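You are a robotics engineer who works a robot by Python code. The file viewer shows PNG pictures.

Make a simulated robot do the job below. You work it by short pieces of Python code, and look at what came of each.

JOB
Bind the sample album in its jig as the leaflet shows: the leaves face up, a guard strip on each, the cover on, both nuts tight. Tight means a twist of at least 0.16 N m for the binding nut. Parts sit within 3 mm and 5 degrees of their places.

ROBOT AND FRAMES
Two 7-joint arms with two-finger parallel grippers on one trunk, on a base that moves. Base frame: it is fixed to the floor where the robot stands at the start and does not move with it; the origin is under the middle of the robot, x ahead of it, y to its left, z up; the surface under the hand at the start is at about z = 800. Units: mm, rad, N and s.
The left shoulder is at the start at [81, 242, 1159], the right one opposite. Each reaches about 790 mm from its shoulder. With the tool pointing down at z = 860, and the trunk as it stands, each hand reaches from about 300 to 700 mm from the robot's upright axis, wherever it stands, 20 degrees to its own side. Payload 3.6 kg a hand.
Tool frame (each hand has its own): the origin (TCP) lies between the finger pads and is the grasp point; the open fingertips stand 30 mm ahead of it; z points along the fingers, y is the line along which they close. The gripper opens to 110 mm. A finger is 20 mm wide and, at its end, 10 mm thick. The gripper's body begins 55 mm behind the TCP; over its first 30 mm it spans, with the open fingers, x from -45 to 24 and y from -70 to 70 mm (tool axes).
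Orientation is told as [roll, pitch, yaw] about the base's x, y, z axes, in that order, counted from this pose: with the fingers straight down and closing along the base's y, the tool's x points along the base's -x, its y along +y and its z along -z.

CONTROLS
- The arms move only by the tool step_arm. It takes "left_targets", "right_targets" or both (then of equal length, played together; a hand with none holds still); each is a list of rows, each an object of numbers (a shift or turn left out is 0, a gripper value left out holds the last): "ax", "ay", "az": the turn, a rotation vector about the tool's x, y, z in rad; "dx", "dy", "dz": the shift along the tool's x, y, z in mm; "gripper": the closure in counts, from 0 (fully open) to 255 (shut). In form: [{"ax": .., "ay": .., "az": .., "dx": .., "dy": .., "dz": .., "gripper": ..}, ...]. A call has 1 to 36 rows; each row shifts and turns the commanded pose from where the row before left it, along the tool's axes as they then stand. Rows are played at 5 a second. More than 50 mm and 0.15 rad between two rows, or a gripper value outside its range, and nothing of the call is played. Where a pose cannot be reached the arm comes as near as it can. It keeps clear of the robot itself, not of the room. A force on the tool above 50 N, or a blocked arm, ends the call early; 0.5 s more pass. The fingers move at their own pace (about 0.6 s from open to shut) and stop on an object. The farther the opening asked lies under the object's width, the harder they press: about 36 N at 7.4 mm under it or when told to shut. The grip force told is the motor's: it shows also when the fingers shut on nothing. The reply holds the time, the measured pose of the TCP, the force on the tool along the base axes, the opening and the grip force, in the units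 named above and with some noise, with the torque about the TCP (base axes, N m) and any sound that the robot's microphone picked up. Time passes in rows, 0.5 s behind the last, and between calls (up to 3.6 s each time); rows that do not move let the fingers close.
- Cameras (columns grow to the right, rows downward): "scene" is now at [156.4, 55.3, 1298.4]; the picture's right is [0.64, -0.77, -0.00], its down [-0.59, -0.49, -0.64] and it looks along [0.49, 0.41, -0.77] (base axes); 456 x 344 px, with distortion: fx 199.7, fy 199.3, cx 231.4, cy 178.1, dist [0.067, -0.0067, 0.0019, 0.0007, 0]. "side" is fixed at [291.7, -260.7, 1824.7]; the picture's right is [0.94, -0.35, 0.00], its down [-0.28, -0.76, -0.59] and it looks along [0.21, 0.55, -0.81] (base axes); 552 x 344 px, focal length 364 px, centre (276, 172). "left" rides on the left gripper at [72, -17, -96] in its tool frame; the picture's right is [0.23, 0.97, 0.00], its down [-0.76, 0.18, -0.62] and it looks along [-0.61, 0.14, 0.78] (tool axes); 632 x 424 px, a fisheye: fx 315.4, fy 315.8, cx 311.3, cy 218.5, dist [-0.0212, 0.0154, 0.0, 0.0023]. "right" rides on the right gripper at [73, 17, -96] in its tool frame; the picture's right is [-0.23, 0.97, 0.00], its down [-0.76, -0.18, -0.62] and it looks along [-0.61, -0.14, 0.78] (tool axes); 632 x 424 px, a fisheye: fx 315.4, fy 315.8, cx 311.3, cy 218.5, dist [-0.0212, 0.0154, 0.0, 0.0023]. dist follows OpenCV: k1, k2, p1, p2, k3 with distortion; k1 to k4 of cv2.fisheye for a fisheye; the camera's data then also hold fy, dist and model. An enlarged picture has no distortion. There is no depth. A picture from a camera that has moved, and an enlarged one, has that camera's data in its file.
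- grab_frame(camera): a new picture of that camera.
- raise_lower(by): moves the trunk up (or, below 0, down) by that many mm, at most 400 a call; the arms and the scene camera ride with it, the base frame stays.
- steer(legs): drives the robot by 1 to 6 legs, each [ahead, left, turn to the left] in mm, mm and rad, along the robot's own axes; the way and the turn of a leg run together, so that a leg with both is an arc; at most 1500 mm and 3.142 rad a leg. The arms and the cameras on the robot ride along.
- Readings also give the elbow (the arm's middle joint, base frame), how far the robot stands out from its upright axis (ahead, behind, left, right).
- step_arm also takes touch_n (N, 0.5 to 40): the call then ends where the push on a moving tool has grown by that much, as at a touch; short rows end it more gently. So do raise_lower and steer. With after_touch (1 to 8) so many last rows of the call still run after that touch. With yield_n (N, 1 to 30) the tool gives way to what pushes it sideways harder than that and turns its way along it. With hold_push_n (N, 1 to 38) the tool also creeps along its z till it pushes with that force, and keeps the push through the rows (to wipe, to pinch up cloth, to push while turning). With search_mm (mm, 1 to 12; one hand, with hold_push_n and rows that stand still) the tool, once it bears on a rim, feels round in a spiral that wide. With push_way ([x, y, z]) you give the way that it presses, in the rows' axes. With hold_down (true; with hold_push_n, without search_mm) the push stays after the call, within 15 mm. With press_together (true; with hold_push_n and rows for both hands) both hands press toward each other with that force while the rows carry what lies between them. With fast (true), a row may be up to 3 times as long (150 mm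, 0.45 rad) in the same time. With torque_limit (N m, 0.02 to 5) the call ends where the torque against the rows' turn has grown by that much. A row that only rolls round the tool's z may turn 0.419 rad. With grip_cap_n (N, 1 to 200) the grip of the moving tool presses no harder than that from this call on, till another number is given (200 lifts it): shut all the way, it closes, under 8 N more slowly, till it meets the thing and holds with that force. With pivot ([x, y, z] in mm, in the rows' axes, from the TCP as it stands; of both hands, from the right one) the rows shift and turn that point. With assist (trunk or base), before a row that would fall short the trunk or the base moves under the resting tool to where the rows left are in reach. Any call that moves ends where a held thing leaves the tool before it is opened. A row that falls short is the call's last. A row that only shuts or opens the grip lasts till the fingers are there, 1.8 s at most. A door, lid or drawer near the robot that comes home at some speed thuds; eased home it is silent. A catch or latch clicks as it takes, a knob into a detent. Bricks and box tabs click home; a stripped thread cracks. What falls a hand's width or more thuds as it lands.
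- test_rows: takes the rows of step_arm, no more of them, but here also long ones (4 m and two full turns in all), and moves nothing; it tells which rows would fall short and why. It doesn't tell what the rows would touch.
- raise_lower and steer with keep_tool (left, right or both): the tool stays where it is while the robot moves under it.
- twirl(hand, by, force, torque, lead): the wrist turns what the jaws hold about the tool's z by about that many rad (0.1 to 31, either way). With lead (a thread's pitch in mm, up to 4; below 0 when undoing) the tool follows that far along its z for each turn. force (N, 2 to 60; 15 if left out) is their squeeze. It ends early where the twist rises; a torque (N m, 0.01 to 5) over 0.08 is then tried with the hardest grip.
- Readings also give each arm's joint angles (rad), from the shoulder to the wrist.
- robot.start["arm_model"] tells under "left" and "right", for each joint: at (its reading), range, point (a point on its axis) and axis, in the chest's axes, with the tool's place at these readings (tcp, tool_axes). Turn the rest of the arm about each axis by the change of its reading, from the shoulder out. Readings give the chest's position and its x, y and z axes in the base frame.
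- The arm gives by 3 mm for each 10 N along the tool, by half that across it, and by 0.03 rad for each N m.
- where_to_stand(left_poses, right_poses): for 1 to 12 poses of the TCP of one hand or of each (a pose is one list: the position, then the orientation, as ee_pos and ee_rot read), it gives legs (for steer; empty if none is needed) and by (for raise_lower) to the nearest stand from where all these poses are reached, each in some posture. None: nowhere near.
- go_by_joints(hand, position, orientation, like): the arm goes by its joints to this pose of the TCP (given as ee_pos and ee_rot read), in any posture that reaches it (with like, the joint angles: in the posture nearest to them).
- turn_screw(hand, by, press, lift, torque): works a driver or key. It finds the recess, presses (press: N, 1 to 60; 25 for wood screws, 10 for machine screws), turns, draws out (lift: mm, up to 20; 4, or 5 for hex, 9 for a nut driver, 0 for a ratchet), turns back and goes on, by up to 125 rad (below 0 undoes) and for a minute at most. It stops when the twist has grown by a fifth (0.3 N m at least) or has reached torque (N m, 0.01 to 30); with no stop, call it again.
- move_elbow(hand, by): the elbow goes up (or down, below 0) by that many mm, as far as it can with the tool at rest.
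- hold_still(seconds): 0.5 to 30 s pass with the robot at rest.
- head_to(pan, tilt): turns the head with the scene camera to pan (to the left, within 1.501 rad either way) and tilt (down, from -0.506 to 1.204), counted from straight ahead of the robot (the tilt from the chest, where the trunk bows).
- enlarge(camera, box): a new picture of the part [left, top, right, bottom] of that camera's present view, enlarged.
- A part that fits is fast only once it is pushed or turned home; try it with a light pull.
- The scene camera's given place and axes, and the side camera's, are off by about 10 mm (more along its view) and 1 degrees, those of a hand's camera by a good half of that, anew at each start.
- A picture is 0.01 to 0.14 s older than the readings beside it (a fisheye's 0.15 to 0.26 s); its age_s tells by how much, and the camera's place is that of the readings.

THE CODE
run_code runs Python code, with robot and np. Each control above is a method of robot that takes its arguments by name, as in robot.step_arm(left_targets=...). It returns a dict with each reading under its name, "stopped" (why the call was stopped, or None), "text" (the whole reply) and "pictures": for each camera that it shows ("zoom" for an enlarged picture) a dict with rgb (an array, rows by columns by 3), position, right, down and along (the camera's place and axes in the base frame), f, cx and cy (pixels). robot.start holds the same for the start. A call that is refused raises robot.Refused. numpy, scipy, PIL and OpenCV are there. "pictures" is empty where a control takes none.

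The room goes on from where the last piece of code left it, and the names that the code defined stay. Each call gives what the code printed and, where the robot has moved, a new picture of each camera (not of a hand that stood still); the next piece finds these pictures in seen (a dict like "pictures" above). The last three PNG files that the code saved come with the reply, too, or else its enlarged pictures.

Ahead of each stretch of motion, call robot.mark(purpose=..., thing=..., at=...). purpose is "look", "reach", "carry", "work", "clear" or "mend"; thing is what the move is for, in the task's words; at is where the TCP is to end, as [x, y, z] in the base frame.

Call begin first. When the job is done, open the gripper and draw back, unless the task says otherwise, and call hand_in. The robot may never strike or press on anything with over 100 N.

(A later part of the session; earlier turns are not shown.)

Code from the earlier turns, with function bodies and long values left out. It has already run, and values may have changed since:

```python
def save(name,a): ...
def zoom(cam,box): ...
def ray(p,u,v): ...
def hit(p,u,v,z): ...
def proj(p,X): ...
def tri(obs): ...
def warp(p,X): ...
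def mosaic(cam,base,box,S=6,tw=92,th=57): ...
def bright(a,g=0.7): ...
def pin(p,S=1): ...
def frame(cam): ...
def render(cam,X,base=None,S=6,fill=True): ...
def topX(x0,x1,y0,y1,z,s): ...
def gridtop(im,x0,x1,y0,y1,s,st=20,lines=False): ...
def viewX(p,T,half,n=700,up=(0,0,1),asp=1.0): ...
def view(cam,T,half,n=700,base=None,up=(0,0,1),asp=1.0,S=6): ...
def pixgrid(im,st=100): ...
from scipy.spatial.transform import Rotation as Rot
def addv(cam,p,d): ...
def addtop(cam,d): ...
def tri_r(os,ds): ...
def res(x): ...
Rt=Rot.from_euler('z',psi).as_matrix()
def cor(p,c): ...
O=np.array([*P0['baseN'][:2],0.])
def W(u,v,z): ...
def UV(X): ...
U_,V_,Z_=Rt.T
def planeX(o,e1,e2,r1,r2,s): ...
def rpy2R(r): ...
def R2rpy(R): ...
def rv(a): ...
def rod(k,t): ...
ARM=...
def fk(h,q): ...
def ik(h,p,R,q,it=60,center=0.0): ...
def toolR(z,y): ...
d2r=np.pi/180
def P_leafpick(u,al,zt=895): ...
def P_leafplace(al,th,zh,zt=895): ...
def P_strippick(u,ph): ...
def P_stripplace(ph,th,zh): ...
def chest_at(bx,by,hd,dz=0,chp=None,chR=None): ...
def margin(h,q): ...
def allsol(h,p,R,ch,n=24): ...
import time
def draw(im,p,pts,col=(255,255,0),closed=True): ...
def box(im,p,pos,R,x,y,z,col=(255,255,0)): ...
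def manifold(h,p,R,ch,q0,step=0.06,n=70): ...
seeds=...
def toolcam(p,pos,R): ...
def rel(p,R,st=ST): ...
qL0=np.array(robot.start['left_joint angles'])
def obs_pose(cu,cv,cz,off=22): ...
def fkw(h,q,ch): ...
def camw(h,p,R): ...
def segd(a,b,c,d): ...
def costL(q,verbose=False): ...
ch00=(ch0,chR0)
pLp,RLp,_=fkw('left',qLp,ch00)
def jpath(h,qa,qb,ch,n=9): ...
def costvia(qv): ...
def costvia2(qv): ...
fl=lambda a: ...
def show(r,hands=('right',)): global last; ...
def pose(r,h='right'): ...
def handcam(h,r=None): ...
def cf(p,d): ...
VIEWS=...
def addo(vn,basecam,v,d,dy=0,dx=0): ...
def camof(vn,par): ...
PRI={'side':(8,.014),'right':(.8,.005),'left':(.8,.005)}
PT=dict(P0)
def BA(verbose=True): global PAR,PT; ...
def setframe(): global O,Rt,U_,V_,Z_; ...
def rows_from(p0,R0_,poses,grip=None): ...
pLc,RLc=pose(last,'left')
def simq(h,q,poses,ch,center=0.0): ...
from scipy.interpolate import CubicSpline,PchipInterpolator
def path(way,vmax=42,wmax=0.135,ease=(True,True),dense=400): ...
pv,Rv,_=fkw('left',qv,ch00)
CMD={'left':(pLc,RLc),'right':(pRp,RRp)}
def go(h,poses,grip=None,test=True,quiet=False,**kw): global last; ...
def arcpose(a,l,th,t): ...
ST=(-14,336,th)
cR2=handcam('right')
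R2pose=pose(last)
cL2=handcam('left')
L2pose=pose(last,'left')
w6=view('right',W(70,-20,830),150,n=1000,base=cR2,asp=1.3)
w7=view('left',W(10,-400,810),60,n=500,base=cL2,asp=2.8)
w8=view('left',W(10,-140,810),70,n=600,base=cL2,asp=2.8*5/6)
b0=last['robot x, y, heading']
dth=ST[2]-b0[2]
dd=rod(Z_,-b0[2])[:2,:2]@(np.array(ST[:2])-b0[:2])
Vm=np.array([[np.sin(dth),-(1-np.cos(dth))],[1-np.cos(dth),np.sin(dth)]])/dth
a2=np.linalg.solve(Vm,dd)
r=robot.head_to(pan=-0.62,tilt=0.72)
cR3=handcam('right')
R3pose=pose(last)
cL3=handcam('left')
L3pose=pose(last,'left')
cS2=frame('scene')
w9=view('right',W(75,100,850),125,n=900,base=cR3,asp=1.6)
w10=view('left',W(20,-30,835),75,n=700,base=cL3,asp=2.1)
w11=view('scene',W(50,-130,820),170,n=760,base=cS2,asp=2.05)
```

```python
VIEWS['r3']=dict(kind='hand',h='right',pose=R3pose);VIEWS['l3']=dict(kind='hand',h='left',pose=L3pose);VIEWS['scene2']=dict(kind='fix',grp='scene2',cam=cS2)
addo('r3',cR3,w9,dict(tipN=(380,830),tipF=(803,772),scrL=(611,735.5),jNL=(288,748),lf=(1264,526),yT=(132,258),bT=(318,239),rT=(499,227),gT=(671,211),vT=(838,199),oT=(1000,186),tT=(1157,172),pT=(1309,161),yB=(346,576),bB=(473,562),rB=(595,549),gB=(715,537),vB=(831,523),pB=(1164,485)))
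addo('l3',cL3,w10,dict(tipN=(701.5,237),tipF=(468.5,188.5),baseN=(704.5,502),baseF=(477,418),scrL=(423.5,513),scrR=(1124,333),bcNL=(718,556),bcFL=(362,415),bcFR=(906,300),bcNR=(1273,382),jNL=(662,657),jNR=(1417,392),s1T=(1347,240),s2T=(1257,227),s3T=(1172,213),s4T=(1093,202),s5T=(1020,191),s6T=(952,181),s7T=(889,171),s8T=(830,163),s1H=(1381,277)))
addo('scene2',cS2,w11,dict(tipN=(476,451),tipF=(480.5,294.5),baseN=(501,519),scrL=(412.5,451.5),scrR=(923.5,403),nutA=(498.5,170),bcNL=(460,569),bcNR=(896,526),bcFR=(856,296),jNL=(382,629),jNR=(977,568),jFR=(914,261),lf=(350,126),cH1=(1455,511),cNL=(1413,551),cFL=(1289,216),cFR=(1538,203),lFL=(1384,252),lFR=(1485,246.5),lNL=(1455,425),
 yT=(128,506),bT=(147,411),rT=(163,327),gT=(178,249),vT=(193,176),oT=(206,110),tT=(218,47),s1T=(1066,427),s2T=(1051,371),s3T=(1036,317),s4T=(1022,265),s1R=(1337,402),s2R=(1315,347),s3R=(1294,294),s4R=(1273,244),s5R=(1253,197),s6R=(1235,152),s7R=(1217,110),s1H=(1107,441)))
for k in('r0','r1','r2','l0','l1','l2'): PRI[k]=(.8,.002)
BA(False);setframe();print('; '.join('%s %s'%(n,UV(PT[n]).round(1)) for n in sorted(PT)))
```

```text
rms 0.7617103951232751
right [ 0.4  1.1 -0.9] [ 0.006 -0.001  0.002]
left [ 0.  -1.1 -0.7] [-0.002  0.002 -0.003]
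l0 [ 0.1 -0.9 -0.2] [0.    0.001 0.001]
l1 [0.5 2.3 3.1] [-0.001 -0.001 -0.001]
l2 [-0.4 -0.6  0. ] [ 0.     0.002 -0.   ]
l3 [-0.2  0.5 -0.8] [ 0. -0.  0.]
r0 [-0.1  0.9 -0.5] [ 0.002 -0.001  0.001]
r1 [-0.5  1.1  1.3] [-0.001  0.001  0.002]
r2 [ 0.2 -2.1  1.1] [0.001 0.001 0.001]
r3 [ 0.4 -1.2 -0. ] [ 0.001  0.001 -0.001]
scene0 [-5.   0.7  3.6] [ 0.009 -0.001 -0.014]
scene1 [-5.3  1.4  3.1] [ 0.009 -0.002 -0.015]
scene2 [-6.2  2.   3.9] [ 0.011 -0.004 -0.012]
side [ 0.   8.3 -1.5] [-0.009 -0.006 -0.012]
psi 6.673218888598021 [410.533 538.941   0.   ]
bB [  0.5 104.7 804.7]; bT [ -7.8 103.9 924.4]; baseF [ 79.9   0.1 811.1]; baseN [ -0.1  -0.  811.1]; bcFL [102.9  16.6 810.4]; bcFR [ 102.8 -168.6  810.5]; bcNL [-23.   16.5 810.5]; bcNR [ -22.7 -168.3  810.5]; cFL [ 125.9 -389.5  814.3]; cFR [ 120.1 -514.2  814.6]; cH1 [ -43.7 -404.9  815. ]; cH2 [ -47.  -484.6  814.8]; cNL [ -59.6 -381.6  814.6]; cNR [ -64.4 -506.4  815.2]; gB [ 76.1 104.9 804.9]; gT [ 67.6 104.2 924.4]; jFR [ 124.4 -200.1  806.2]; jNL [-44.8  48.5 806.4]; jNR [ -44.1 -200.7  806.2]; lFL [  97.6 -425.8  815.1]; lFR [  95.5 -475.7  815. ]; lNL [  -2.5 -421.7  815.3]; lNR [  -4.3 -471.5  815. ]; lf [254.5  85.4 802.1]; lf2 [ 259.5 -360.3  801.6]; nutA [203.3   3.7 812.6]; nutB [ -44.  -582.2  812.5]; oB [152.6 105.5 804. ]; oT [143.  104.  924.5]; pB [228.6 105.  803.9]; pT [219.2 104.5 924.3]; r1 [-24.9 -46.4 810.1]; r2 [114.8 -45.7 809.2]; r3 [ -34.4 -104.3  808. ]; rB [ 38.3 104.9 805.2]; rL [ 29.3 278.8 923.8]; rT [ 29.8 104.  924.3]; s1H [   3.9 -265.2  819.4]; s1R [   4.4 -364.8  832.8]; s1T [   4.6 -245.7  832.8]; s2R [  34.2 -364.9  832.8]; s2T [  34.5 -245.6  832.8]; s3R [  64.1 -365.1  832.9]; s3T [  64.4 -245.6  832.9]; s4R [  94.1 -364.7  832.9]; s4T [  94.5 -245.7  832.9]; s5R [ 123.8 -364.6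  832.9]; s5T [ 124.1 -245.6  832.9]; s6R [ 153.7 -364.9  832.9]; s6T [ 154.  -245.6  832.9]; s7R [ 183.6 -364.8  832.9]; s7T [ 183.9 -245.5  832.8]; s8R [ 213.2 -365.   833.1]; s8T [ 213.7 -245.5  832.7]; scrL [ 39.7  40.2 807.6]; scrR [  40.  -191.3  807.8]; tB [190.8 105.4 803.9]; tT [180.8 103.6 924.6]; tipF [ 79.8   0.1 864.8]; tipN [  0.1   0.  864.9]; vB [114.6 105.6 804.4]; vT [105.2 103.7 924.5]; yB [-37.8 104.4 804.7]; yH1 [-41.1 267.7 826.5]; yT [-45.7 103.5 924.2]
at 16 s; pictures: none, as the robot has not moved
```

```python
def boxpts(x,y,z,st=6):
    g=[np.linspace(min(a),max(a),max(2,int(abs(a[1]-a[0])/st)+1)) for a in(x,y,z)]
    G=np.stack(np.meshgrid(*g,indexing='ij'),-1);m=np.zeros(G.shape[:3],bool);m[[0,-1]]=1;m[:,[0,-1]]=1;m[:,:,[0,-1]]=1
    return G[m]
def handpts(gap,h='right'):
    g=gap/2;s=1 if h=='right' else -1;D={}
    D['finger']=np.vstack([boxpts((-10,10),(k*g,k*(g+10)),(8,30),3) for k in(1,-1)]+[boxpts((-10,10),(k*g,k*(g+15)),(-55,8),4) for k in(1,-1)])
    D['body']=np.vstack([boxpts((-24,24),(-58,58),(-100,-55)),boxpts((-45,-24),(-30,30),(-105,-58)),boxpts((-20,20),(-g-16,g+16),(-72,-45))])
    D['cam']=boxpts((52,100),(s*17-22,s*17+22),(-122,-76))
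    t=np.linspace(0,2*np.pi,16);D['wrist']=np.array([[r_*np.cos(a),r_*np.sin(a),z] for z,r_ in((-110,40),(-130,42),(-160,50),(-190,62),(-220,50)) for a in t])
    return D
LEAF={k:UV(PT[k+'B'])[0] for k in 'ybrgvotp'};LEAF={k:-37.8+38.05*i for i,k in enumerate('ybrgvotp')}
STRIP={i+1:4.4+29.87*i for i in range(8)}
state=dict(leaves=set(LEAF),strips=set(STRIP),stack=810.6,cover=True)
def env(skip=()):
    E={'table':((-92,460),(-1500,345),(770,801)),'jig':((-45,125),(-201,49),(800,807)),'rim':((-35,115),(-181,29),(800,810.6)),'stack':((-20,100),(-166,14),(800,state['stack'])),
     'postN':((-3,3),(-3,3),(800,865)),'postF':((77,83),(-3,3),(800,865)),'lrack':((-52,243),(124,264),(800,814)),'srack':((-12,230),(-345,-265),(800,813)),'nutA':((192,214),(-7,15),(800,813)),'wall':((-900,600),(345,400),(0,2000)),
     'lefthand':((-420,-165),(60,290),(820,960))}
    if state['cover']: E['cover']=((-65,126),(-515,-381),(800,815))
    for k in state['leaves']:
        u=LEAF[k];E['leaf_'+k+'_hi']=((u-12,u-3),(104,284),(864,924.5));E['leaf_'+k+'_lo']=((u-8,u+1),(104,284),(800,864))
    for k in state['strips']: E['strip%d'%k]=((STRIP[k]-1.5,STRIP[k]+1.5),(-365,-245.5),(800,833))
    return {k:np.array(v,float) for k,v in E.items() if not any(k.startswith(s) for s in skip)}
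def clear(poses,gap,held=None,skip=(),h='right',thr=12,sub=3,hskip=()):
    E=env(skip);res={};gaps=[gap]*len(poses) if np.isscalar(gap) else gap
    for i in range(len(poses)):
        D=handpts(gaps[i],h)
        if held is not None: D['held']=held
        for t in(np.linspace(0,1,sub+1)[1:] if i else [1]):
            p0,Ra=poses[max(i-1,0)];p1,Rb=poses[i];p=p0+(p1-p0)*t;R=Ra@rv(Rot.from_matrix(Ra.T@Rb).as_rotvec()*t)
            for n,pts in D.items():
                X=UV(p+pts@R.T);ds={}
                for k,b in E.items():
                    if n=='held' and any(k.startswith(s) for s in hskip): continue
                    q=np.maximum(b[:,0]-X,X-b[:,1]);ds[k]=(np.linalg.norm(np.maximum(q,0),axis=1)+np.minimum(q.max(1),0)).min()
                m=X[:,1]<100
                if m.any(): ds['leaflet']=np.maximum((254+(X[m,2]-802)*.613-X[m,0])*.85,X[m,2]-1055).min()
                for k,d in ds.items():
                    if d<thr and d<res.get((n,k),(1e9,))[0]: res[n,k]=(round(float(d),1),i)
    return res
def curch(r=None):
    r=r or last;return np.array(r['chest position']),np.array(r['chest axes']).T
def armcheck(poses,h='right',q=None,every=6):
    q=np.array(last[h+'_joint angles']) if q is None else q
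    S=simq(h,q,poses,curch());Q=np.array([s[0] for s in S]);dq=np.abs(np.diff(np.vstack([q,Q]),axis=0)).max()
    print('  arm: rows',len(poses),'min margin %.2f'%min(margin(h,x).min() for x in Q),'max err %.3f'%max(s[1] for s in S),'max dq %.2f'%dq,'min elbow z %.0f'%min(s[2][3][2] for s in S),'end q',Q[-1].round(2),'elb',UV(S[-1][2][3]).round())
    return Q[-1]
def mul(A,B): return (A[0]+A[1]@B[0],A[1]@B[1])
def inv(A): return (-A[1].T@A[0],A[1].T)
def sh(P,u=0,v=0,z=0,t=0): return (P[0]+Rt@np.array([u,v,z],float)+t*P[1][:,2],P[1])
# object frames: origin at the near hole (mid thickness of the sheet), x to the far hole, y to the spine, z the face
def leaf_in_rack(k,lean=2): 
    R=rod(V_,-lean*d2r)@np.stack([Z_,V_,-U_],1);return W(LEAF[k],270.3,804.5)+R@[20,0,0],R
def grasp(tip,z): 
    R=toolR(z,(0,0,-1));return np.array(tip,float)-30*R[:,2],R
AL=20*d2r;PH=50*d2r
G_leaf=grasp((70,-166+28,1.5),(-np.sin(AL),np.cos(AL),0))
def strip_in_rack(i): return W(STRIP[i],-345,819),np.stack([V_,-Z_,-U_],1)
G_strip=grasp((-8.5,-2.5,0),(np.sin(PH),np.cos(PH),0))
def on_posts(zh,th,ax=None): return W(0,0,zh),rod(-U_ if ax is None else ax,th*d2r)@Rt
SAX=np.cross(Z_,np.sin(PH)*U_+np.cos(PH)*V_)
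def held_pts(G,kind): 
    pts=boxpts((-20,100),(-166,14),(-1,1),8) if kind=='leaf' else boxpts((-20,100),(-14,14),(-1.5,1.5),4)
    return (pts-G[0])@G[1]
def leaf_carry(k,P,G,zh=870,th=13):
    E=mul(on_posts(zh,th),G);u0=UV(P[0])[0];uE=UV(E[0])[0];R=P[1]
    a=Rot.from_matrix(E[1]@R.T).as_rotvec()
    w=[P,sh(P,u=-.5,z=16),sh(P,v=-95,z=72),sh(P,v=-195,z=80)]
    um=u0+(uE-u0)*.62
    w+=[(W(um,UV(P[0])[1]-238,966),rv(a*.45)@R),(sh(E,z=26)[0],rv(a*.9)@R),E]
    return w
CMD['right']=pose(last)
Pp=mul(leaf_in_rack('r'),G_leaf);print(UV(Pp[0]),UV(Pp[0]+30*Pp[1][:,2]))
pa=path([CMD['right'],sh(Pp,t=-50),Pp]);print(clear(pa,24,skip=('leaf_r',)));q=armcheck(pa)
pb=path(leaf_carry('r',Pp,G_leaf));print(clear(pb,5,held_pts(G_leaf,'leaf'),skip=('leaf_r',)));q=armcheck(pb,q=q)
Pe=mul(on_posts(826,17),G_leaf)
pc=path([pb[-1],mul(on_posts(850,13),G_leaf),Pe]);print(clear(pc,5));q=armcheck(pc,q=q)
print(clear([Pe,sh(Pe,t=-32)],90))
Sp=mul(strip_in_rack(4),G_strip)
A=sh(Pe,t=-32);a=Rot.from_matrix(Sp[1]@A[1].T).as_rotvec()
pd=path([Pe,A,(W(95,-275,925),rv(a*.4)@A[1]),sh(Sp,t=-45,z=14),sh(Sp,t=-28)]);print(clear(pd,list(np.interp(range(len(pd)),[0,4,10],[90,90,16]))));q=armcheck(pd,q=q)
pe=path([pd[-1],Sp]);print(clear(pe,16,skip=('strip4',)));q=armcheck(pe,q=q)
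Se=mul(on_posts(880,8,SAX),G_strip);a=Rot.from_matrix(Se[1]@Sp[1].T).as_rotvec()
pf=path([Sp,sh(Sp,z=18),(sh(Sp,u=-15,v=40,z=75)[0],rv(a*.15)@Sp[1]),(sh(Se,v=-90,z=45)[0],rv(a*.75)@Sp[1]),Se]);print(clear(pf,3,held_pts(G_strip,'strip'),skip=('strip4',)));q=armcheck(pf,q=q)
Sf=mul(on_posts(849,8,SAX),G_strip);pg=path([Se,Sf]);print(clear(pg,3));q=armcheck(pg,q=q)
Pn=mul(leaf_in_rack('o'),G_leaf);A=sh(Sf,t=-25);a=Rot.from_matrix(Pn[1]@A[1].T).as_rotvec();state['leaves'].discard('r')
ph=path([Sf,A,(W(-10,-65,925),rv(a*.35)@A[1]),sh(Pn,t=-95,z=5),sh(Pn,t=-45),Pn]);print(clear(ph,24,skip=('leaf_o',)));q=armcheck(ph,q=q)
state['leaves'].add('r')
```

```text
[ 33.302 104.109 904.647] [ 33.66  132.3   894.393]
{('finger', 'leaf_g_hi'): (3.6, 4), ('finger', 'leaf_b_hi'): (8.6, 3)}
  arm: rows 5 min margin 0.36 max err 0.000 max dq 0.13 min elbow z 1077 end q [ 1.4   0.84 -1.77  1.9  -0.25 -0.26 -1.52] elb [  64. -341. 1077.]
{('held', 'lrack'): (2.8, 0), ('held', 'postN'): (3.8, 19), ('held', 'postF'): (3.8, 19)}
  arm: rows 20 min margin 0.05 max err 0.000 max dq 0.64 min elbow z 1088 end q [ 1.93  1.39 -2.51  1.72 -0.09  1.12 -1.01] elb [  10. -495. 1149.]
{('body', 'strip4'): (9.0, 2), ('body', 'strip5'): (8.6, 2)}
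  arm: rows 3 min margin 0.04 max err 0.000 max dq 0.05 min elbow z 1144 end q [ 1.85  1.31 -2.53  1.67 -0.03  1.08 -1.05] elb [  24. -477. 1146.]
{('finger', 'jig'): (7.2, 0), ('finger', 'rim'): (3.6, 0), ('finger', 'stack'): (3.6, 0), ('body', 'strip4'): (5.8, 1), ('body', 'strip5'): (5.9, 1), ('finger', 'strip4'): (6.6, 1), ('finger', 'strip5'): (8.6, 1)}
{('finger', 'jig'): (10.3, 0), ('finger', 'rim'): (6.7, 0), ('finger', 'stack'): (6.7, 0), ('finger', 'strip4'): (6.7, 1), ('body', 'strip4'): (5.4, 0), ('body', 'strip5'): (6.0, 1), ('finger', 'strip5'): (9.4, 1)}
  arm: rows 16 min margin 0.02 max err 0.000 max dq 0.22 min elbow z 1077 end q [ 2.17  2.15 -2.29  1.67 -1.3   1.35 -2.01] elb [-174. -597. 1077.]
{('finger', 'strip3'): (7.9, 2), ('finger', 'strip5'): (7.9, 2)}
  arm: rows 3 min margin 0.18 max err 0.000 max dq 0.05 min elbow z 1069 end q [ 2.24  2.14 -2.39  1.69 -1.29  1.26 -1.97] elb [-166. -593. 1069.]
{('held', 'srack'): (4.1, 0), ('held', 'postF'): (4.4, 18), ('finger', 'postN'): (7.2, 18)}
  arm: rows 19 min margin 0.02 max err 0.276 max dq 1.13 min elbow z 981 end q [ 0.98  0.74 -1.88  2.3  -0.13 -2.05  0.87] elb [  19. -346.  981.]
{('finger', 'postN'): (2.3, 2), ('body', 'table'): (3.5, 2)}
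  arm: rows 3 min margin 0.24 max err 0.000 max dq 0.05 min elbow z 972 end q [ 0.96  0.72 -1.92  2.2  -0.19 -2.02  0.92] elb [  13. -342.  972.]
{('body', 'table'): (4.8, 0), ('finger', 'leaf_t_hi'): (3.6, 19), ('finger', 'leaf_v_hi'): (8.7, 18)}
  arm: rows 20 min margin 0.02 max err 0.000 max dq 0.21 min elbow z 968 end q [ 1.82  0.67 -2.36  1.49 -1.71 -0.47  0.41] elb [  78. -284. 1158.]
at 16 s; pictures: none, as the robot has not moved
```

```python
q=np.array(last['right_joint angles']);allp=pa+pb+pc+pd+pe+pf+pg+ph
for i,(qq,e,ps) in enumerate(simq('right',q,allp,curch())):
    if i%2==0: print(i,qq.round(2),'%.2f'%e,'elb',UV(ps[3]).round(),'wr',UV(ps[5]).round(),'tcp',UV(allp[i][0]).round())
print([len(x) for x in(pa,pb,pc,pd,pe,pf,pg,ph)])
sub=allp[2::3][:36]
print(robot.test_rows(right_targets=rows_from(*CMD['right'],sub))['text'])
```

```text
0 [ 1.44  1.18 -1.79  2.15 -0.29 -0.15 -1.56] 0.00 elb [  41. -439. 1110.] wr [  33. -171. 1003.] tcp [ 34.   8. 938.]
2 [ 1.42  0.96 -1.79  2.01 -0.26 -0.25 -1.54] 0.00 elb [  61. -377. 1090.] wr [  31. -109.  982.] tcp [ 33.  69. 917.]
4 [ 1.4   0.84 -1.77  1.9  -0.25 -0.26 -1.52] 0.00 elb [  64. -341. 1077.] wr [ 31. -74. 970.] tcp [ 33. 104. 905.]
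6 [ 1.55  0.9  -1.86  1.99 -0.15 -0.28 -1.53] 0.00 elb [  70. -352. 1110.] wr [  31.  -85. 1006.] tcp [ 33.  93. 941.]
8 [ 1.71  1.16 -1.97  2.2  -0.12 -0.2  -1.6 ] 0.00 elb [  50. -429. 1142.] wr [  31. -159. 1040.] tcp [ 33.  19. 975.]
10 [ 2.01  1.46 -2.29  2.32 -0.17  0.   -1.74] 0.00 elb [  -1. -509. 1155.] wr [  31. -241. 1048.] tcp [ 33. -63. 983.]
12 [ 2.14  1.67 -2.37  2.29 -0.76  0.32 -1.22] 0.00 elb [ -48. -550. 1135.] wr [  45. -290. 1049.] tcp [  40. -113.  981.]
14 [ 2.15  1.66 -2.37  2.2  -0.66  0.48 -1.15] 0.00 elb [ -45. -549. 1136.] wr [  69. -299. 1044.] tcp [  51. -123.  975.]
16 [ 2.14  1.63 -2.39  2.1  -0.55  0.62 -1.09] 0.00 elb [ -38. -543. 1139.] wr [  92. -307. 1036.] tcp [  61. -132.  967.]
18 [ 2.12  1.6  -2.41  1.99 -0.46  0.79 -1.02] 0.00 elb [ -32. -539. 1142.] wr [ 114. -319. 1023.] tcp [  70. -146.  959.]
20 [ 2.09  1.56 -2.44  1.89 -0.37  0.93 -0.96] 0.00 elb [ -23. -531. 1145.] wr [ 131. -331. 1005.] tcp [  78. -157.  949.]
22 [ 2.02  1.47 -2.49  1.79 -0.21  1.05 -0.95] 0.00 elb [  -6. -514. 1150.] wr [ 142. -335.  977.] tcp [  80. -162.  931.]
24 [ 1.93  1.39 -2.51  1.72 -0.09  1.12 -1.01] 0.00 elb [  10. -495. 1149.] wr [ 145. -336.  949.] tcp [  80. -162.  909.]
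26 [ 1.83  1.31 -2.52  1.66 -0.02  1.12 -1.09] 0.00 elb [  23. -478. 1144.] wr [ 145. -332.  926.] tcp [  80. -160.  879.]
28 [ 1.88  1.33 -2.54  1.66 -0.07  1.12 -1.04] 0.00 elb [  19. -483. 1147.] wr [ 150. -340.  931.] tcp [  85. -169.  879.]
30 [ 2.04  1.53 -2.55  1.65 -0.4   1.24 -0.95] 0.00 elb [ -20. -527. 1144.] wr [ 159. -390.  962.] tcp [  94. -222.  902.]
32 [ 2.13  1.7  -2.45  1.7  -0.72  1.29 -0.95] 0.00 elb [ -54. -555. 1130.] wr [ 157. -411.  994.] tcp [  95. -248.  918.]
34 [ 2.14  1.82 -2.32  1.75 -0.96  1.35 -1.05] 0.00 elb [ -84. -572. 1119.] wr [ 149. -433. 1017.] tcp [  95. -276.  925.]
36 [ 2.11  1.94 -2.22  1.76 -1.13  1.42 -1.26] 0.00 elb [-115. -586. 1110.] wr [ 136. -467. 1029.] tcp [  95. -315.  923.]
38 [ 2.09  2.04 -2.15  1.76 -1.24  1.45 -1.52] 0.00 elb [-143. -595. 1103.] wr [ 121. -501. 1032.] tcp [  95. -353.  917.]
40 [ 2.09  2.13 -2.12  1.73 -1.3   1.46 -1.81] 0.00 elb [-169. -600. 1096.] wr [ 104. -536. 1027.] tcp [  94. -390.  906.]
42 [ 2.15  2.16 -2.24  1.67 -1.3   1.39 -2.02] 0.00 elb [-177. -599. 1081.] wr [  94. -550.  991.] tcp [  94. -404.  869.]
44 [ 2.19  2.15 -2.31  1.68 -1.3   1.33 -2.  ] 0.00 elb [-172. -596. 1075.] wr [  94. -538.  977.] tcp [  94. -393.  854.]
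46 [ 2.24  2.14 -2.39  1.69 -1.29  1.26 -1.97] 0.00 elb [-166. -593. 1069.] wr [  94. -522.  963.] tcp [  94. -376.  841.]
48 [ 2.17  2.16 -2.25  1.77 -1.3   1.31 -1.87] 0.00 elb [-175. -598. 1079.] wr [  92. -520.  998.] tcp [  92. -372.  878.]
50 [ 2.18  2.24 -2.2   1.92 -1.23  1.24 -1.56] 0.00 elb [-197. -598. 1069.] wr [  70. -501. 1014.] tcp [  80. -339.  915.]
52 [ 2.23  2.32 -2.28  2.07 -1.18  1.06 -1.27] 0.00 elb [-220. -594. 1050.] wr [  37. -469. 1000.] tcp [  59. -298.  921.]
54 [ 2.25  2.42 -2.4   2.24 -1.17  0.81 -0.97] 0.00 elb [-246. -587. 1033.] wr [  -8. -429.  985.] tcp [  30. -253.  926.]
56 [ 2.26  2.47 -2.55  2.41 -1.22  0.47 -0.64] 0.08 elb [-261. -582. 1023.] wr [ -51. -386.  981.] tcp [   1. -206.  928.]
58 [ 1.59  1.62 -2.55  2.49 -1.13 -0.94  0.28] 0.06 elb [ -48. -551. 1135.] wr [ -98. -329.  955.] tcp [ -22. -157.  930.]
60 [ 1.42  1.2  -2.43  2.49 -0.61 -1.59  0.46] 0.11 elb [  29. -456. 1096.] wr [-124. -266.  941.] tcp [ -31. -109.  930.]
62 [ 1.17  0.94 -2.12  2.47 -0.29 -1.91  0.68] 0.00 elb [  39. -390. 1036.] wr [-159. -202.  938.] tcp [-31. -63. 914.]
64 [ 1.01  0.77 -1.92  2.33 -0.15 -2.04  0.84] 0.00 elb [  23. -352.  989.] wr [-173. -152.  915.] tcp [-31. -28. 890.]
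66 [ 0.98  0.74 -1.89  2.28 -0.15 -2.04  0.88] 0.00 elb [  18. -345.  979.] wr [-175. -142.  904.] tcp [-31. -22. 878.]
68 [ 0.96  0.72 -1.92  2.2  -0.19 -2.02  0.92] 0.00 elb [  13. -342.  972.] wr [-175. -142.  881.] tcp [-31. -22. 854.]
70 [ 0.93  0.76 -1.96  2.29 -0.23 -2.09  0.9 ] 0.00 elb [  11. -360.  974.] wr [-191. -169.  891.] tcp [-48. -46. 867.]
72 [ 1.15  0.88 -2.16  2.39 -0.34 -1.97  0.71] 0.00 elb [  37. -376. 1024.] wr [-163. -199.  912.] tcp [-34. -59. 898.]
74 [ 1.41  0.97 -2.38  2.42 -0.48 -1.78  0.52] 0.00 elb [  53. -391. 1076.] wr [-127. -220.  928.] tcp [-19. -64. 919.]
76 [ 1.66  1.07 -2.55  2.38 -0.69 -1.46  0.35] 0.00 elb [  55. -413. 1120.] wr [ -80. -234.  938.] tcp [  4. -64. 929.]
78 [ 1.79  1.18 -2.55  2.28 -0.93 -1.06  0.18] 0.00 elb [  44. -442. 1141.] wr [ -26. -238.  949.] tcp [ 35. -58. 933.]
80 [ 1.92  1.2  -2.55  2.16 -1.18 -0.76  0.13] 0.00 elb [  41. -448. 1157.] wr [  29. -233.  963.] tcp [ 68. -49. 937.]
82 [ 2.01  1.15 -2.55  2.01 -1.5  -0.56  0.23] 0.00 elb [  48. -433. 1173.] wr [  82. -219.  982.] tcp [102. -35. 939.]
84 [ 2.06  1.01 -2.55  1.82 -1.84 -0.49  0.45] 0.00 elb [  62. -394. 1192.] wr [ 133. -187. 1002.] tcp [138.  -7. 942.]
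86 [ 1.89  0.78 -2.41  1.6  -1.75 -0.47  0.4 ] 0.00 elb [  77. -319. 1173.] wr [ 145. -112.  983.] tcp [147.  67. 918.]
88 [ 1.82  0.67 -2.36  1.49 -1.71 -0.47  0.41] 0.00 elb [  78. -284. 1158.] wr [145. -74. 970.] tcp [147. 104. 905.]
[5, 20, 3, 16, 3, 19, 3, 20]
right hand would fall short: row 20, 21, 22, 23, 24, 25, 26, 27, 28, 29 (row 20: joint 3 at its end (1 is at the shoulder); short by 76.0 mm and 0.384 rad; another posture of the arm reaches the last pose; with assist the robot looks for a place from which the rows are in reach)
at 16 s; pictures: scene, side
```

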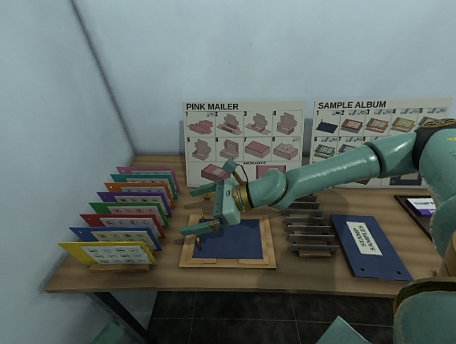

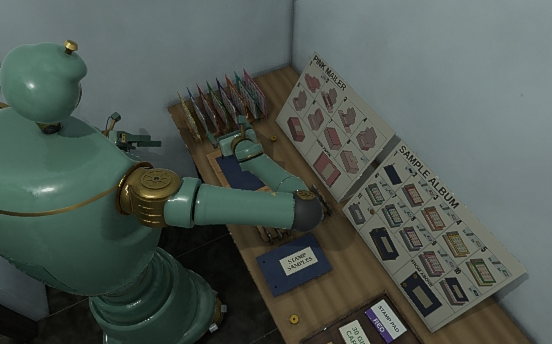

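```python
def fkB(h,Q):
    A=ARM[h];N=len(Q);R=np.tile(np.eye(3),(N,1,1));t=np.zeros((N,3));ps=np.empty((N,7,3));ax=np.empty((N,7,3))
    if 'K' not in A:
        A['K']=[np.array([[0,-k[2],k[1]],[k[2],0,-k[0]],[-k[1],k[0],0]]) for k in A['ax']];A['K2']=[K@K for K in A['K']]
    for i in range(7):
        ps[:,i]=R@A['pt'][i]+t;ax[:,i]=R@A['ax'][i];d=(Q[:,i]-A['at'][i])[:,None,None]
        Ri=np.eye(3)+np.sin(d)*A['K'][i]+(1-np.cos(d))*A['K2'][i]
        t=t+np.einsum('nij,nj->ni',R,A['pt'][i]-Ri@A['pt'][i]);R=R@Ri
    return R@A['tcp']+t,R@A['R'],ps,ax
def simB(h,Q0,P,Rr,ch,it=2):
    c,cR=ch;P=(P-c)@cR;Rr=cR.T@Rr;N,T=P.shape[:2];Q=np.tile(Q0,(N,1)) if np.ndim(Q0)==1 else Q0.copy();out=np.empty((N,T,7));el=np.empty((N,T,3));er=np.empty((N,T))
    for t in range(T):
        for k in range(it):
            p,R,ps,ax=fkB(h,Q);E=Rr[:,t]@R.transpose(0,2,1)
            e=np.concatenate([(P[:,t]-p)/300,.5*np.stack([E[:,2,1]-E[:,1,2],E[:,0,2]-E[:,2,0],E[:,1,0]-E[:,0,1]],1)],1)
            J=np.concatenate([np.cross(ax,p[:,None]-ps)/300,ax],2).transpose(0,2,1)
            Q=Q+(J.transpose(0,2,1)@np.linalg.solve(J@J.transpose(0,2,1)+1e-3*np.eye(6),e[...,None]))[...,0]
        out[:,t]=Q;el[:,t]=ps[:,3]@cR.T+c;er[:,t]=np.linalg.norm(e,axis=1)
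    return out,el,er
for vm,wm in((42,.135),(10,.03)):
    ps_=path([(pLc,RLc),(pv,Rv),(pLp,RLp)],vm,wm)
    Q,el,er=simB('left',qL0,np.array([[p for p,R in ps_]]),np.array([[R for p,R in ps_]]),ch00);print(Q[0,-1])
print([-0.209, -0.059, 0.068, 2.22, -2.159, 1.503, -0.716])
for nm,Pq,sd in(('Pe',mul(on_posts(870,13),G_leaf),seeds['lpl']),('Sp',Sp,seeds['sp8']),('Se',Se,seeds['spl']),('Pn',Pn,seeds['lp8'])):
    Mf=manifold('right',*Pq,curch(),sd,step=.1,n=35)
    for q,ps in Mf[::max(1,len(Mf)//7)]: print(nm,q.round(2),'m',margin('right',q).min().round(2),'elb',UV(ps[3]).round())
```

```text
[-0.202 -0.099  0.094  2.22  -2.2    1.561 -0.742]
[-0.205 -0.068  0.075  2.22  -2.171  1.519 -0.72 ]
[-0.209, -0.059, 0.068, 2.22, -2.159, 1.503, -0.716]
Pe [ 1.87  1.4  -2.44  1.72 -0.11  1.12 -0.99] m 0.12 elb [   8. -498. 1146.]
Pe [ 1.36  1.45 -1.86  1.72 -0.25  1.1  -0.87] m 0.71 elb [  -4. -509. 1127.]
Pe [ 0.83  1.45 -1.27  1.72 -0.35  1.11 -0.79] m 0.79 elb [ -12. -516. 1112.]
Pe [ 0.32  1.4  -0.69  1.72 -0.5   1.12 -0.67] m 0.79 elb [ -24. -522. 1091.]
Pe [-0.01  1.2  -0.16  1.72 -0.86  1.22 -0.45] m 0.79 elb [ -54. -526. 1038.]
Pe [-0.01  0.86  0.16  1.72 -1.38  1.53 -0.26] m 0.79 elb [ -96. -495.  957.]
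Pe [ 0.11  0.53  0.4   1.72 -1.89  1.96 -0.29] m 0.79 elb [-124. -427.  895.]
Pe [ 0.26  0.3   0.6   1.72 -2.4   2.42 -0.51] m 0.44 elb [-132. -356.  868.]
Sp [-0.1   1.89 -0.99  1.69  0.24  1.   -2.95] m 0.05 elb [ -23. -520. 1228.]
Sp [ 0.33  1.83 -1.27  1.69  0.01  0.94 -2.75] m 0.26 elb [ -48. -546. 1214.]
Sp [ 0.76  1.82 -1.58  1.69 -0.19  0.92 -2.58] m 0.43 elb [ -69. -563. 1198.]
Sp [ 1.2   1.84 -1.89  1.69 -0.41  0.92 -2.41] m 0.59 elb [ -90. -577. 1180.]
Sp [ 1.62  1.9  -2.16  1.69 -0.68  0.98 -2.23] m 0.4 elb [-114. -590. 1152.]
Sp [ 2.    2.02 -2.34  1.69 -1.02  1.11 -2.06] m 0.23 elb [-144. -596. 1109.]
Sp [ 2.33  2.19 -2.39  1.69 -1.41  1.35 -1.95] m 0.17 elb [-174. -588. 1050.]
Sp [ 2.6   2.37 -2.35  1.69 -1.79  1.66 -1.96] m 0.19 elb [-192. -559.  987.]
Se [-0.44 -0.35 -0.17  2.3   0.25 -0.35 -2.03] m 0.06 elb [-418. -301.  904.]
Se [-0.4  -0.16 -0.26  2.3  -0.3  -0.38 -1.35] m 0.21 elb [-383. -342.  886.]
Se [-0.3   0.12 -0.42  2.3  -0.7  -0.61 -0.67] m 0.21 elb [-314. -393.  870.]
Se [-0.06  0.49 -0.73  2.3  -0.73 -1.06 -0.12] m 0.21 elb [-193. -429.  876.]
Se [ 0.33  0.72 -1.17  2.3  -0.54 -1.5   0.29] m 0.21 elb [ -82. -416.  911.]
Se [ 0.78  0.77 -1.66  2.3  -0.28 -1.88  0.67] m 0.21 elb [  -6. -373.  958.]
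Se [ 1.18  0.67 -2.1   2.3   0.07 -2.25  1.11] m 0.21 elb [  39. -311. 1008.]
Se [ 1.45  0.49 -2.4   2.3   0.52 -2.61  1.63] m 0.16 elb [  55. -243. 1056.]
Pn [ 1.78  0.69 -2.29  1.49  1.13  0.42 -2.93] m 0.07 elb [  78. -291. 1149.]
Pn [ 1.56  0.79 -1.92  1.49  0.56  0.23 -2.45] m 0.56 elb [  73. -319. 1106.]
Pn [ 1.43  0.81 -1.71  1.49 -0.09  0.19 -1.88] m 0.85 elb [  67. -330. 1082.]
Pn [ 1.28  0.82 -1.48  1.49 -0.75  0.24 -1.34] m 1.03 elb [  58. -337. 1056.]
Pn [ 1.02  0.76 -1.08  1.49 -1.39  0.44 -1.  ] m 1.03 elb [  37. -340. 1008.]
Pn [ 0.74  0.55 -0.55  1.49 -1.88  0.82 -1.04] m 0.95 elb [ -10. -317.  942.]
Pn [ 0.63  0.22 -0.09  1.49 -2.33  1.26 -1.3 ] m 0.53 elb [ -69. -255.  897.]
Pn [ 0.67 -0.13  0.32  1.49 -2.8   1.67 -1.66] m 0.06 elb [-118. -172.  898.]
at 16 s; pictures: none, as the robot has not moved
```

```python
def dense(way,T=44,vmax=42,wmax=.135):
    P=np.array([w[0] for w in way]);Rs=Rot.from_matrix(np.array([w[1] for w in way]))
    d=np.maximum(np.linalg.norm(np.diff(P,axis=0),axis=1)/vmax,(Rs[:-1].inv()*Rs[1:]).magnitude()/wmax);s=np.r_[0,np.cumsum(np.maximum(d,1e-3))]
    ss=np.linspace(0,s[-1],T+1)[1:];qs=Rs.as_quat()
    for i in range(1,len(qs)):
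        if qs[i]@qs[i-1]<0: qs[i]*=-1
    Y=PchipInterpolator(s,np.hstack([P@Rt,qs]))(ss)
    return Y[:,:3]@Rt.T,Rot.from_quat(Y[:,3:]).as_matrix()
def coarse(gap,h='right'):
    g=gap/2;s=1 if h=='right' else -1
    t=np.linspace(0,2*np.pi,9)[:-1]
    return np.vstack([boxpts((-10,10),(k*g,k*(g+10)),(8,30),30) for k in(1,-1)]+[boxpts((-10,10),(k*(g+14),k*(g+15)),(-55,8),20)[::2] for k in(1,-1)]+[boxpts((-24,24),(-58,58),(-100,-55),28),boxpts((-45,-44),(-30,30),(-105,-58),28)[::2],boxpts((52,100),(s*17-22,s*17+22),(-122,-76),50),np.array([[r_*np.cos(a),r_*np.sin(a),z] for z,r_ in((-140,45),(-190,62)) for a in t])])
def plan(pre,vias,post,q0,qT,gap,held=None,skip=(),h='right',cl=14,wT=3.,wreg=1.,nit=14,verbose=True):
    E=np.array(list(env(skip).values()));pts=coarse(gap,h)
    if held is not None: pts=np.vstack([pts,held])
    ch=curch();lo,hi=ARM[h]['rng'].T;nv=len(vias)
    def mk(x): return pre+[(v[0]+x[6*i:6*i+3]*100,rv(x[6*i+3:6*i+6]*.33)@v[1]) for i,v in enumerate(vias)]+post
    def resB(Xs):
        D=[dense(mk(x)) for x in Xs];P=np.array([d[0] for d in D]);Rr=np.array([d[1] for d in D]);N,T=P.shape[:2]
        Q,el,er=simB(h,q0,P,Rr,ch,it=2);Qa=np.concatenate([np.tile(q0,(N,1,1)),Q],1)
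        m=np.minimum(Q-lo,hi-Q);mm=np.array([.45,.45,.45,.2,.45,.45,.45])
        X=((P[:,:,None]+np.einsum('ntij,kj->ntki',Rr,pts))-O)@Rt;X=X.astype(np.float32);dm=np.full((N,T),99.)
        for b in E:
            if (X.min((0,1,2))>b[:,1]+cl).any() or (X.max((0,1,2))<b[:,0]-cl).any(): continue
            q=np.maximum(b[:,0]-X,X-b[:,1]);dm=np.minimum(dm,(np.sqrt((np.maximum(q,0)**2).sum(-1))+np.minimum(q.max(-1),0)).min(-1))
        dl=np.where(X[...,1]<100,np.maximum((254+(X[...,2]-802)*.613-X[...,0])*.85,X[...,2]-1055),99).min(-1);dm=np.minimum(dm,dl-10)
        dend=np.minimum(np.linalg.norm(P-pre[-1][0],axis=2),np.linalg.norm(P-post[0][0],axis=2))
        need=np.minimum(cl,2+dend*.3)
        dP=np.diff(P,axis=1)/42;dR=Rot.from_matrix((Rr[:,1:]@Rr[:,:-1].transpose(0,1,3,2)).reshape(-1,3,3)).as_rotvec().reshape(N,T-1,3)/.135
        return np.hstack([np.maximum(mm-m,0).reshape(N,-1)*3,np.diff(Qa,axis=1).reshape(N,-1)*2.5,np.maximum(need-dm,0)*.6,np.maximum(925-el[...,2],0)/20,(Q[:,-1]-qT)[:,[0,2]]*wT if qT is not None else np.zeros((N,1)),dP.reshape(N,-1)*.6,dR.reshape(N,-1)*.6,np.diff(dP,axis=1).reshape(N,-1)*1.5,np.diff(dR,axis=1).reshape(N,-1)*1.5,np.array(Xs)*wreg*.4,er*20])
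    x=np.zeros(6*nv);lam=1.
    for it in range(nit):
        Rr=resB([x]+[x+.02*e for e in np.eye(6*nv)]);r0=Rr[0];J=(Rr[1:]-r0).T/.02
        lams=[.1,1,4,15,60,300];cand=[x-np.linalg.solve(J.T@J+l*np.eye(6*nv),J.T@r0) for l in lams];cs=(resB(cand)**2).sum(1);i=cs.argmin()
        if cs[i]>r0@r0-.02: break
        x=cand[i]
    if verbose: print('  plan cost %.1f its %d'%(r0@r0,it),'via shifts',(x.reshape(-1,6)*[100,100,100,19,19,19]).round().tolist())
    return mk(x)
def fine(way,q0,h='right',show_=True):
    P,Rr=dense(way,T=160);Q,el,er=simB(h,q0,P[None],Rr[None],curch());Q=Q[0];n=len(path(way))
    lo,hi=ARM[h]['rng'].T;m=np.minimum(Q-lo,hi-Q).min(0)
    if show_: print('  rows',n,'margins',m.round(2),'dq/row %.2f'%(np.abs(np.diff(Q,axis=0)).max()*160/max(n-2,1)),'elb zmin %.0f'%el[0,:,2].min(),'end',Q[-1].round(2))
    return Q[-1]
def mid(A,B,f,pos=None): 
    return (A[0]+(B[0]-A[0])*f if pos is None else W(*pos),rv(Rot.from_matrix(B[1]@A[1].T).as_rotvec()*f)@A[1])
QN=dict(Pe=np.array([1.0,1.45,-1.45,0,0,0,0]),Sp=np.array([1.1,1.83,-1.8,0,0,0,0]),Se=np.array([.7,.77,-1.55,0,0,0,0]),Pn=np.array([1.15,.8,-1.3,0,0,0,0]))
def leafheld(G): return (boxpts((-20,100),(-166,14),(0,.1),30)[::2]-G[0])@G[1]
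def stripheld(G): return (boxpts((-20,100),(-14,14),(0,.1),20)[::2]-G[0])@G[1]
def T_leafcarry(k,P,G,q,E):
    u0=UV(P[0])[0];uE=UV(E[0])[0]
    return plan([P,sh(P,u=-.5,z=16)],[sh(P,v=-100,z=72),mid(P,E,.03,(u0,-100,980)),mid(P,E,.5,(u0+(uE-u0)*.65,-140,962))],[sh(E,z=14),E],q,QN['Pe'],5,leafheld(G),skip=('leaf_'+k,))
t0=time.time()
q=fine([CMD['right'],sh(Pp,t=-50),Pp],np.array(last['right_joint angles']))
E=mul(on_posts(870,13),G_leaf);wb=T_leafcarry('r',Pp,G_leaf,q,E);q=fine(wb,q);print([UV(w[0]).round().tolist() for w in wb]);print(clear(path(wb),5,held_pts(G_leaf,'leaf'),skip=('leaf_r',)))
print(time.time()-t0)
```

```text
rows 5 margins [1.53 1.25 0.77 0.34 2.56 2.6  1.44] dq/row 0.13 elb zmin 1077 end [ 1.4   0.84 -1.77  1.9  -0.25 -0.26 -1.53]
  plan cost 4.0 its 4 via shifts [[1.0, 13.0, -22.0, 3.0, 4.0, -0.0], [-1.0, 25.0, -6.0, 1.0, 9.0, -1.0], [-12.0, -2.0, 10.0, 1.0, 2.0, -1.0]]
  rows 18 margins [1.47 0.92 0.74 0.25 2.49 1.76 1.45] dq/row 0.20 elb zmin 1081 end [ 1.04  1.45 -1.5   1.72 -0.31  1.1  -0.82]
[[33.0, 104.0, 905.0], [33.0, 104.0, 921.0], [35.0, 17.0, 955.0], [35.0, -75.0, 974.0], [51.0, -141.0, 972.0], [80.0, -162.0, 923.0], [80.0, -162.0, 909.0]]
{('held', 'lrack'): (3.0, 0), ('held', 'postN'): (3.8, 17), ('held', 'postF'): (3.8, 17)}
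4.970364809036255
at 16 s; pictures: none, as the robot has not moved
```

```python
def T_tostrip(i,Pe,Sp,q,back=32):
    A=sh(Pe,t=-back);u=UV(Sp[0])[0];uA=UV(A[0])[0]
    return plan([Pe,A],[mid(A,Sp,.3,(uA+(u-uA)*.25,-262,max(925,A[0][2]+25))),mid(A,Sp,.85,(u,-375,905))],[sh(Sp,t=-30,z=6)],q,QN['Sp'],60,skip=('strip%d'%i,),cl=10)
def T_stripcarry(i,Sp,G,q,E):
    u=UV(Sp[0])[0]
    return plan([Sp,sh(Sp,z=18)],[mid(Sp,E,.15,(u*.9+5,-300,905)),mid(Sp,E,.55,(u*.3+20,-120,925))],[sh(E,z=12),E],q,QN['Se'],3,stripheld(G),skip=('strip%d'%i,))
def T_toleaf(k,Sf,Pn,q,back=25):
    A=sh(Sf,t=-back);u=UV(Pn[0])[0]
    return plan([Sf,A],[mid(A,Pn,.3,(-20+u*.1,-60,925)),mid(A,Pn,.85,(u*.85,-10,940))],[sh(Pn,t=-50)],q,QN['Pn'],24,skip=('leaf_'+k,),cl=12)
q=fine([E,mul(on_posts(850,13),G_leaf),Pe],q)
state['leaves'].discard('r')
for i,k in((4,'o'),(1,'y'),(8,'p')):
    print('---',i,k)
    Sp=mul(strip_in_rack(i),G_strip);w=T_tostrip(i,Pe,Sp,q);q1=fine(w+[Sp],q)
    Se=mul(on_posts(879,8,SAX),G_strip);w=T_stripcarry(i,Sp,G_strip,q1,Se);q1=fine(w,q1);print([UV(x[0]).round().tolist() for x in w])
    q1=fine([Se,Sf],q1);Pn=mul(leaf_in_rack(k),G_leaf);w=T_toleaf(k,Sf,Pn,q1);q1=fine(w+[Pn],q1);print([UV(x[0]).round().tolist() for x in w])
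    w=T_leafcarry(k,Pn,G_leaf,q1,E);q1=fine(w,q1)
state['leaves'].add('r')
```

```text
rows 3 margins [1.93 1.11 1.03 0.79 2.51 1.75 2.12] dq/row 0.33 elb zmin 1106 end [ 1.03  1.4  -1.53  1.67 -0.35  1.06 -0.79]
--- 4 o
  plan cost 2.2 its 2 via shifts [[4.0, 2.0, -28.0, 3.0, -0.0, -1.0], [3.0, 6.0, -26.0, 2.0, 1.0, -0.0]]
  rows 16 margins [1.81 0.66 0.7  0.83 2.36 1.63 0.58] dq/row 0.17 elb zmin 1108 end [ 1.16  1.83 -1.87  1.69 -0.39  0.92 -2.42]
  plan cost 8.8 its 11 via shifts [[23.0, 31.0, -9.0, -7.0, -1.0, 4.0], [26.0, 47.0, -27.0, -6.0, 21.0, -3.0]]
  rows 21 margins [1.74 0.67 0.71 0.15 2.24 1.13 0.59] dq/row 0.33 elb zmin 937 end [ 0.59  0.77 -1.46  2.3  -0.41 -1.72  0.51]
[[94.0, -376.0, 841.0], [94.0, -376.0, 859.0], [116.0, -272.0, 896.0], [80.0, -76.0, 898.0], [-31.0, -22.0, 896.0], [-31.0, -22.0, 884.0]]
  rows 3 margins [1.73 1.16 1.08 0.22 2.39 1.14 2.43] dq/row 0.10 elb zmin 932 end [ 0.57  0.75 -1.49  2.2  -0.47 -1.68  0.58]
  plan cost 10.9 its 3 via shifts [[24.0, -36.0, -23.0, 6.0, 0.0, 4.0], [11.0, -19.0, -9.0, 5.0, 3.0, 5.0]]
  rows 20 margins [1.34 1.16 0.59 0.19 0.33 1.13 2.09] dq/row 0.17 elb zmin 929 end [ 1.55  0.79 -1.91  1.49 -2.51 -0.23  0.84]
[[-31.0, -22.0, 854.0], [-50.0, -37.0, 858.0], [15.0, -99.0, 902.0], [134.0, -30.0, 931.0], [147.0, 57.0, 922.0]]
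  plan cost 26.5 its 13 via shifts [[6.0, 27.0, -20.0, 12.0, 8.0, -2.0], [24.0, 46.0, -19.0, 17.0, 16.0, 0.0], [9.0, -25.0, -56.0, 16.0, 16.0, 17.0]]
  rows 20 margins [1.33 1.1  0.44 0.76 0.09 1.15 0.12] dq/row 0.21 elb zmin 1100 end [ 1.6   1.44 -2.13  1.72 -2.74 -1.11  2.83]
--- 1 y
  plan cost 2.7 its 3 via shifts [[-1.0, -1.0, -34.0, 5.0, 0.0, -1.0], [7.0, -2.0, -21.0, 3.0, 1.0, -1.0]]
  rows 16 margins [1.75 0.46 0.51 0.54 2.43 1.65 0.5 ] dq/row 0.19 elb zmin 1108 end [ 1.22  2.02 -2.05  1.97 -0.38  0.76 -2.5 ]
  plan cost 56.2 its 5 via shifts [[16.0, 85.0, -19.0, 2.0, 5.0, 4.0], [32.0, 40.0, -30.0, 21.0, 48.0, -18.0]]
  rows 23 margins [ 1.68  0.5   0.54  0.16  0.97  0.86 -0.69] dq/row 0.54 elb zmin 972 end [ 0.91  0.76 -1.8   2.3   1.64  1.99 -3.66]
[[4.0, -376.0, 841.0], [4.0, -376.0, 859.0], [35.0, -218.0, 886.0], [57.0, -84.0, 895.0], [-31.0, -22.0, 896.0], [-31.0, -22.0, 884.0]]
  rows 3 margins [ 2.04  1.13  0.73  0.22  1.22  0.88 -0.66] dq/row 0.10 elb zmin 964 end [ 0.89  0.73 -1.84  2.2   1.62  1.96 -3.57]
  plan cost 48.1 its 10 via shifts [[72.0, -30.0, -25.0, 17.0, 36.0, 1.0], [13.0, 28.0, 90.0, 4.0, -5.0, 31.0]]
  rows 26 margins [ 1.09  1.13  0.48  0.19  1.23  0.85 -0.63] dq/row 0.51 elb zmin 957 end [ 1.09  0.8  -1.49  2.1   0.14 -0.53 -1.97]
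[[-31.0, -22.0, 854.0], [-50.0, -37.0, 858.0], [44.0, -98.0, 900.0], [-20.0, 16.0, 1030.0], [-43.0, 57.0, 922.0]]
  plan cost 4.2 its 7 via shifts [[16.0, 9.0, -38.0, 1.0, 7.0, 2.0], [27.0, 27.0, -30.0, 0.0, 15.0, 2.0], [-6.0, 4.0, -6.0, 3.0, 5.0, -1.0]]
  rows 18 margins [1.82 0.95 1.07 0.18 2.53 1.76 1.03] dq/row 0.19 elb zmin 1019 end [ 0.99  1.45 -1.45  1.72 -0.32  1.1  -0.81]
--- 8 p
  plan cost 2.6 its 2 via shifts [[-5.0, -6.0, -12.0, -1.0, -0.0, -2.0], [-27.0, -12.0, -20.0, 1.0, -1.0, -2.0]]
  rows 16 margins [1.85 0.85 0.92 0.85 2.22 1.51 0.6 ] dq/row 0.19 elb zmin 1108 end [ 1.09  1.53 -1.64  1.13 -0.55  1.26 -2.39]
  plan cost 85.0 its 9 via shifts [[-81.0, -11.0, 0.0, -3.0, -8.0, -3.0], [36.0, -64.0, -24.0, 8.0, 18.0, -1.0]]
  rows 22 margins [ 1.64  0.66  0.51  0.14  1.08  0.84 -0.69] dq/row 0.44 elb zmin 975 end [ 0.94  0.75 -1.83  2.3   1.63  2.01 -3.66]
[[213.0, -376.0, 841.0], [213.0, -376.0, 859.0], [115.0, -301.0, 905.0], [113.0, -188.0, 901.0], [-31.0, -22.0, 896.0], [-31.0, -22.0, 884.0]]
  rows 3 margins [ 2.03  1.13  0.7   0.22  1.23  0.85 -0.65] dq/row 0.10 elb zmin 967 end [ 0.91  0.73 -1.87  2.2   1.61  1.98 -3.57]
  plan cost 49.1 its 13 via shifts [[30.0, -80.0, -15.0, 21.0, 34.0, 4.0], [-48.0, -84.0, 97.0, -5.0, -11.0, 15.0]]
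  rows 28 margins [ 1.25  0.97  0.38  0.16  1.28  0.83 -0.63] dq/row 0.48 elb zmin 959 end [ 1.39  0.7  -1.6   1.09 -0.36  0.54 -1.82]
[[-31.0, -22.0, 854.0], [-50.0, -37.0, 858.0], [23.0, -143.0, 910.0], [133.0, -87.0, 1037.0], [223.0, 57.0, 922.0]]
  plan cost 4.6 its 3 via shifts [[4.0, -4.0, -29.0, 6.0, 2.0, -1.0], [-18.0, 12.0, -23.0, 8.0, 7.0, -2.0], [-1.0, -22.0, -3.0, 6.0, 2.0, -4.0]]
  rows 19 margins [1.52 1.01 0.94 0.69 2.5  1.76 1.02] dq/row 0.17 elb zmin 1074 end [ 1.11  1.45 -1.58  1.72 -0.3   1.1  -0.83]
at 16 s; pictures: none, as the robot has not moved
```

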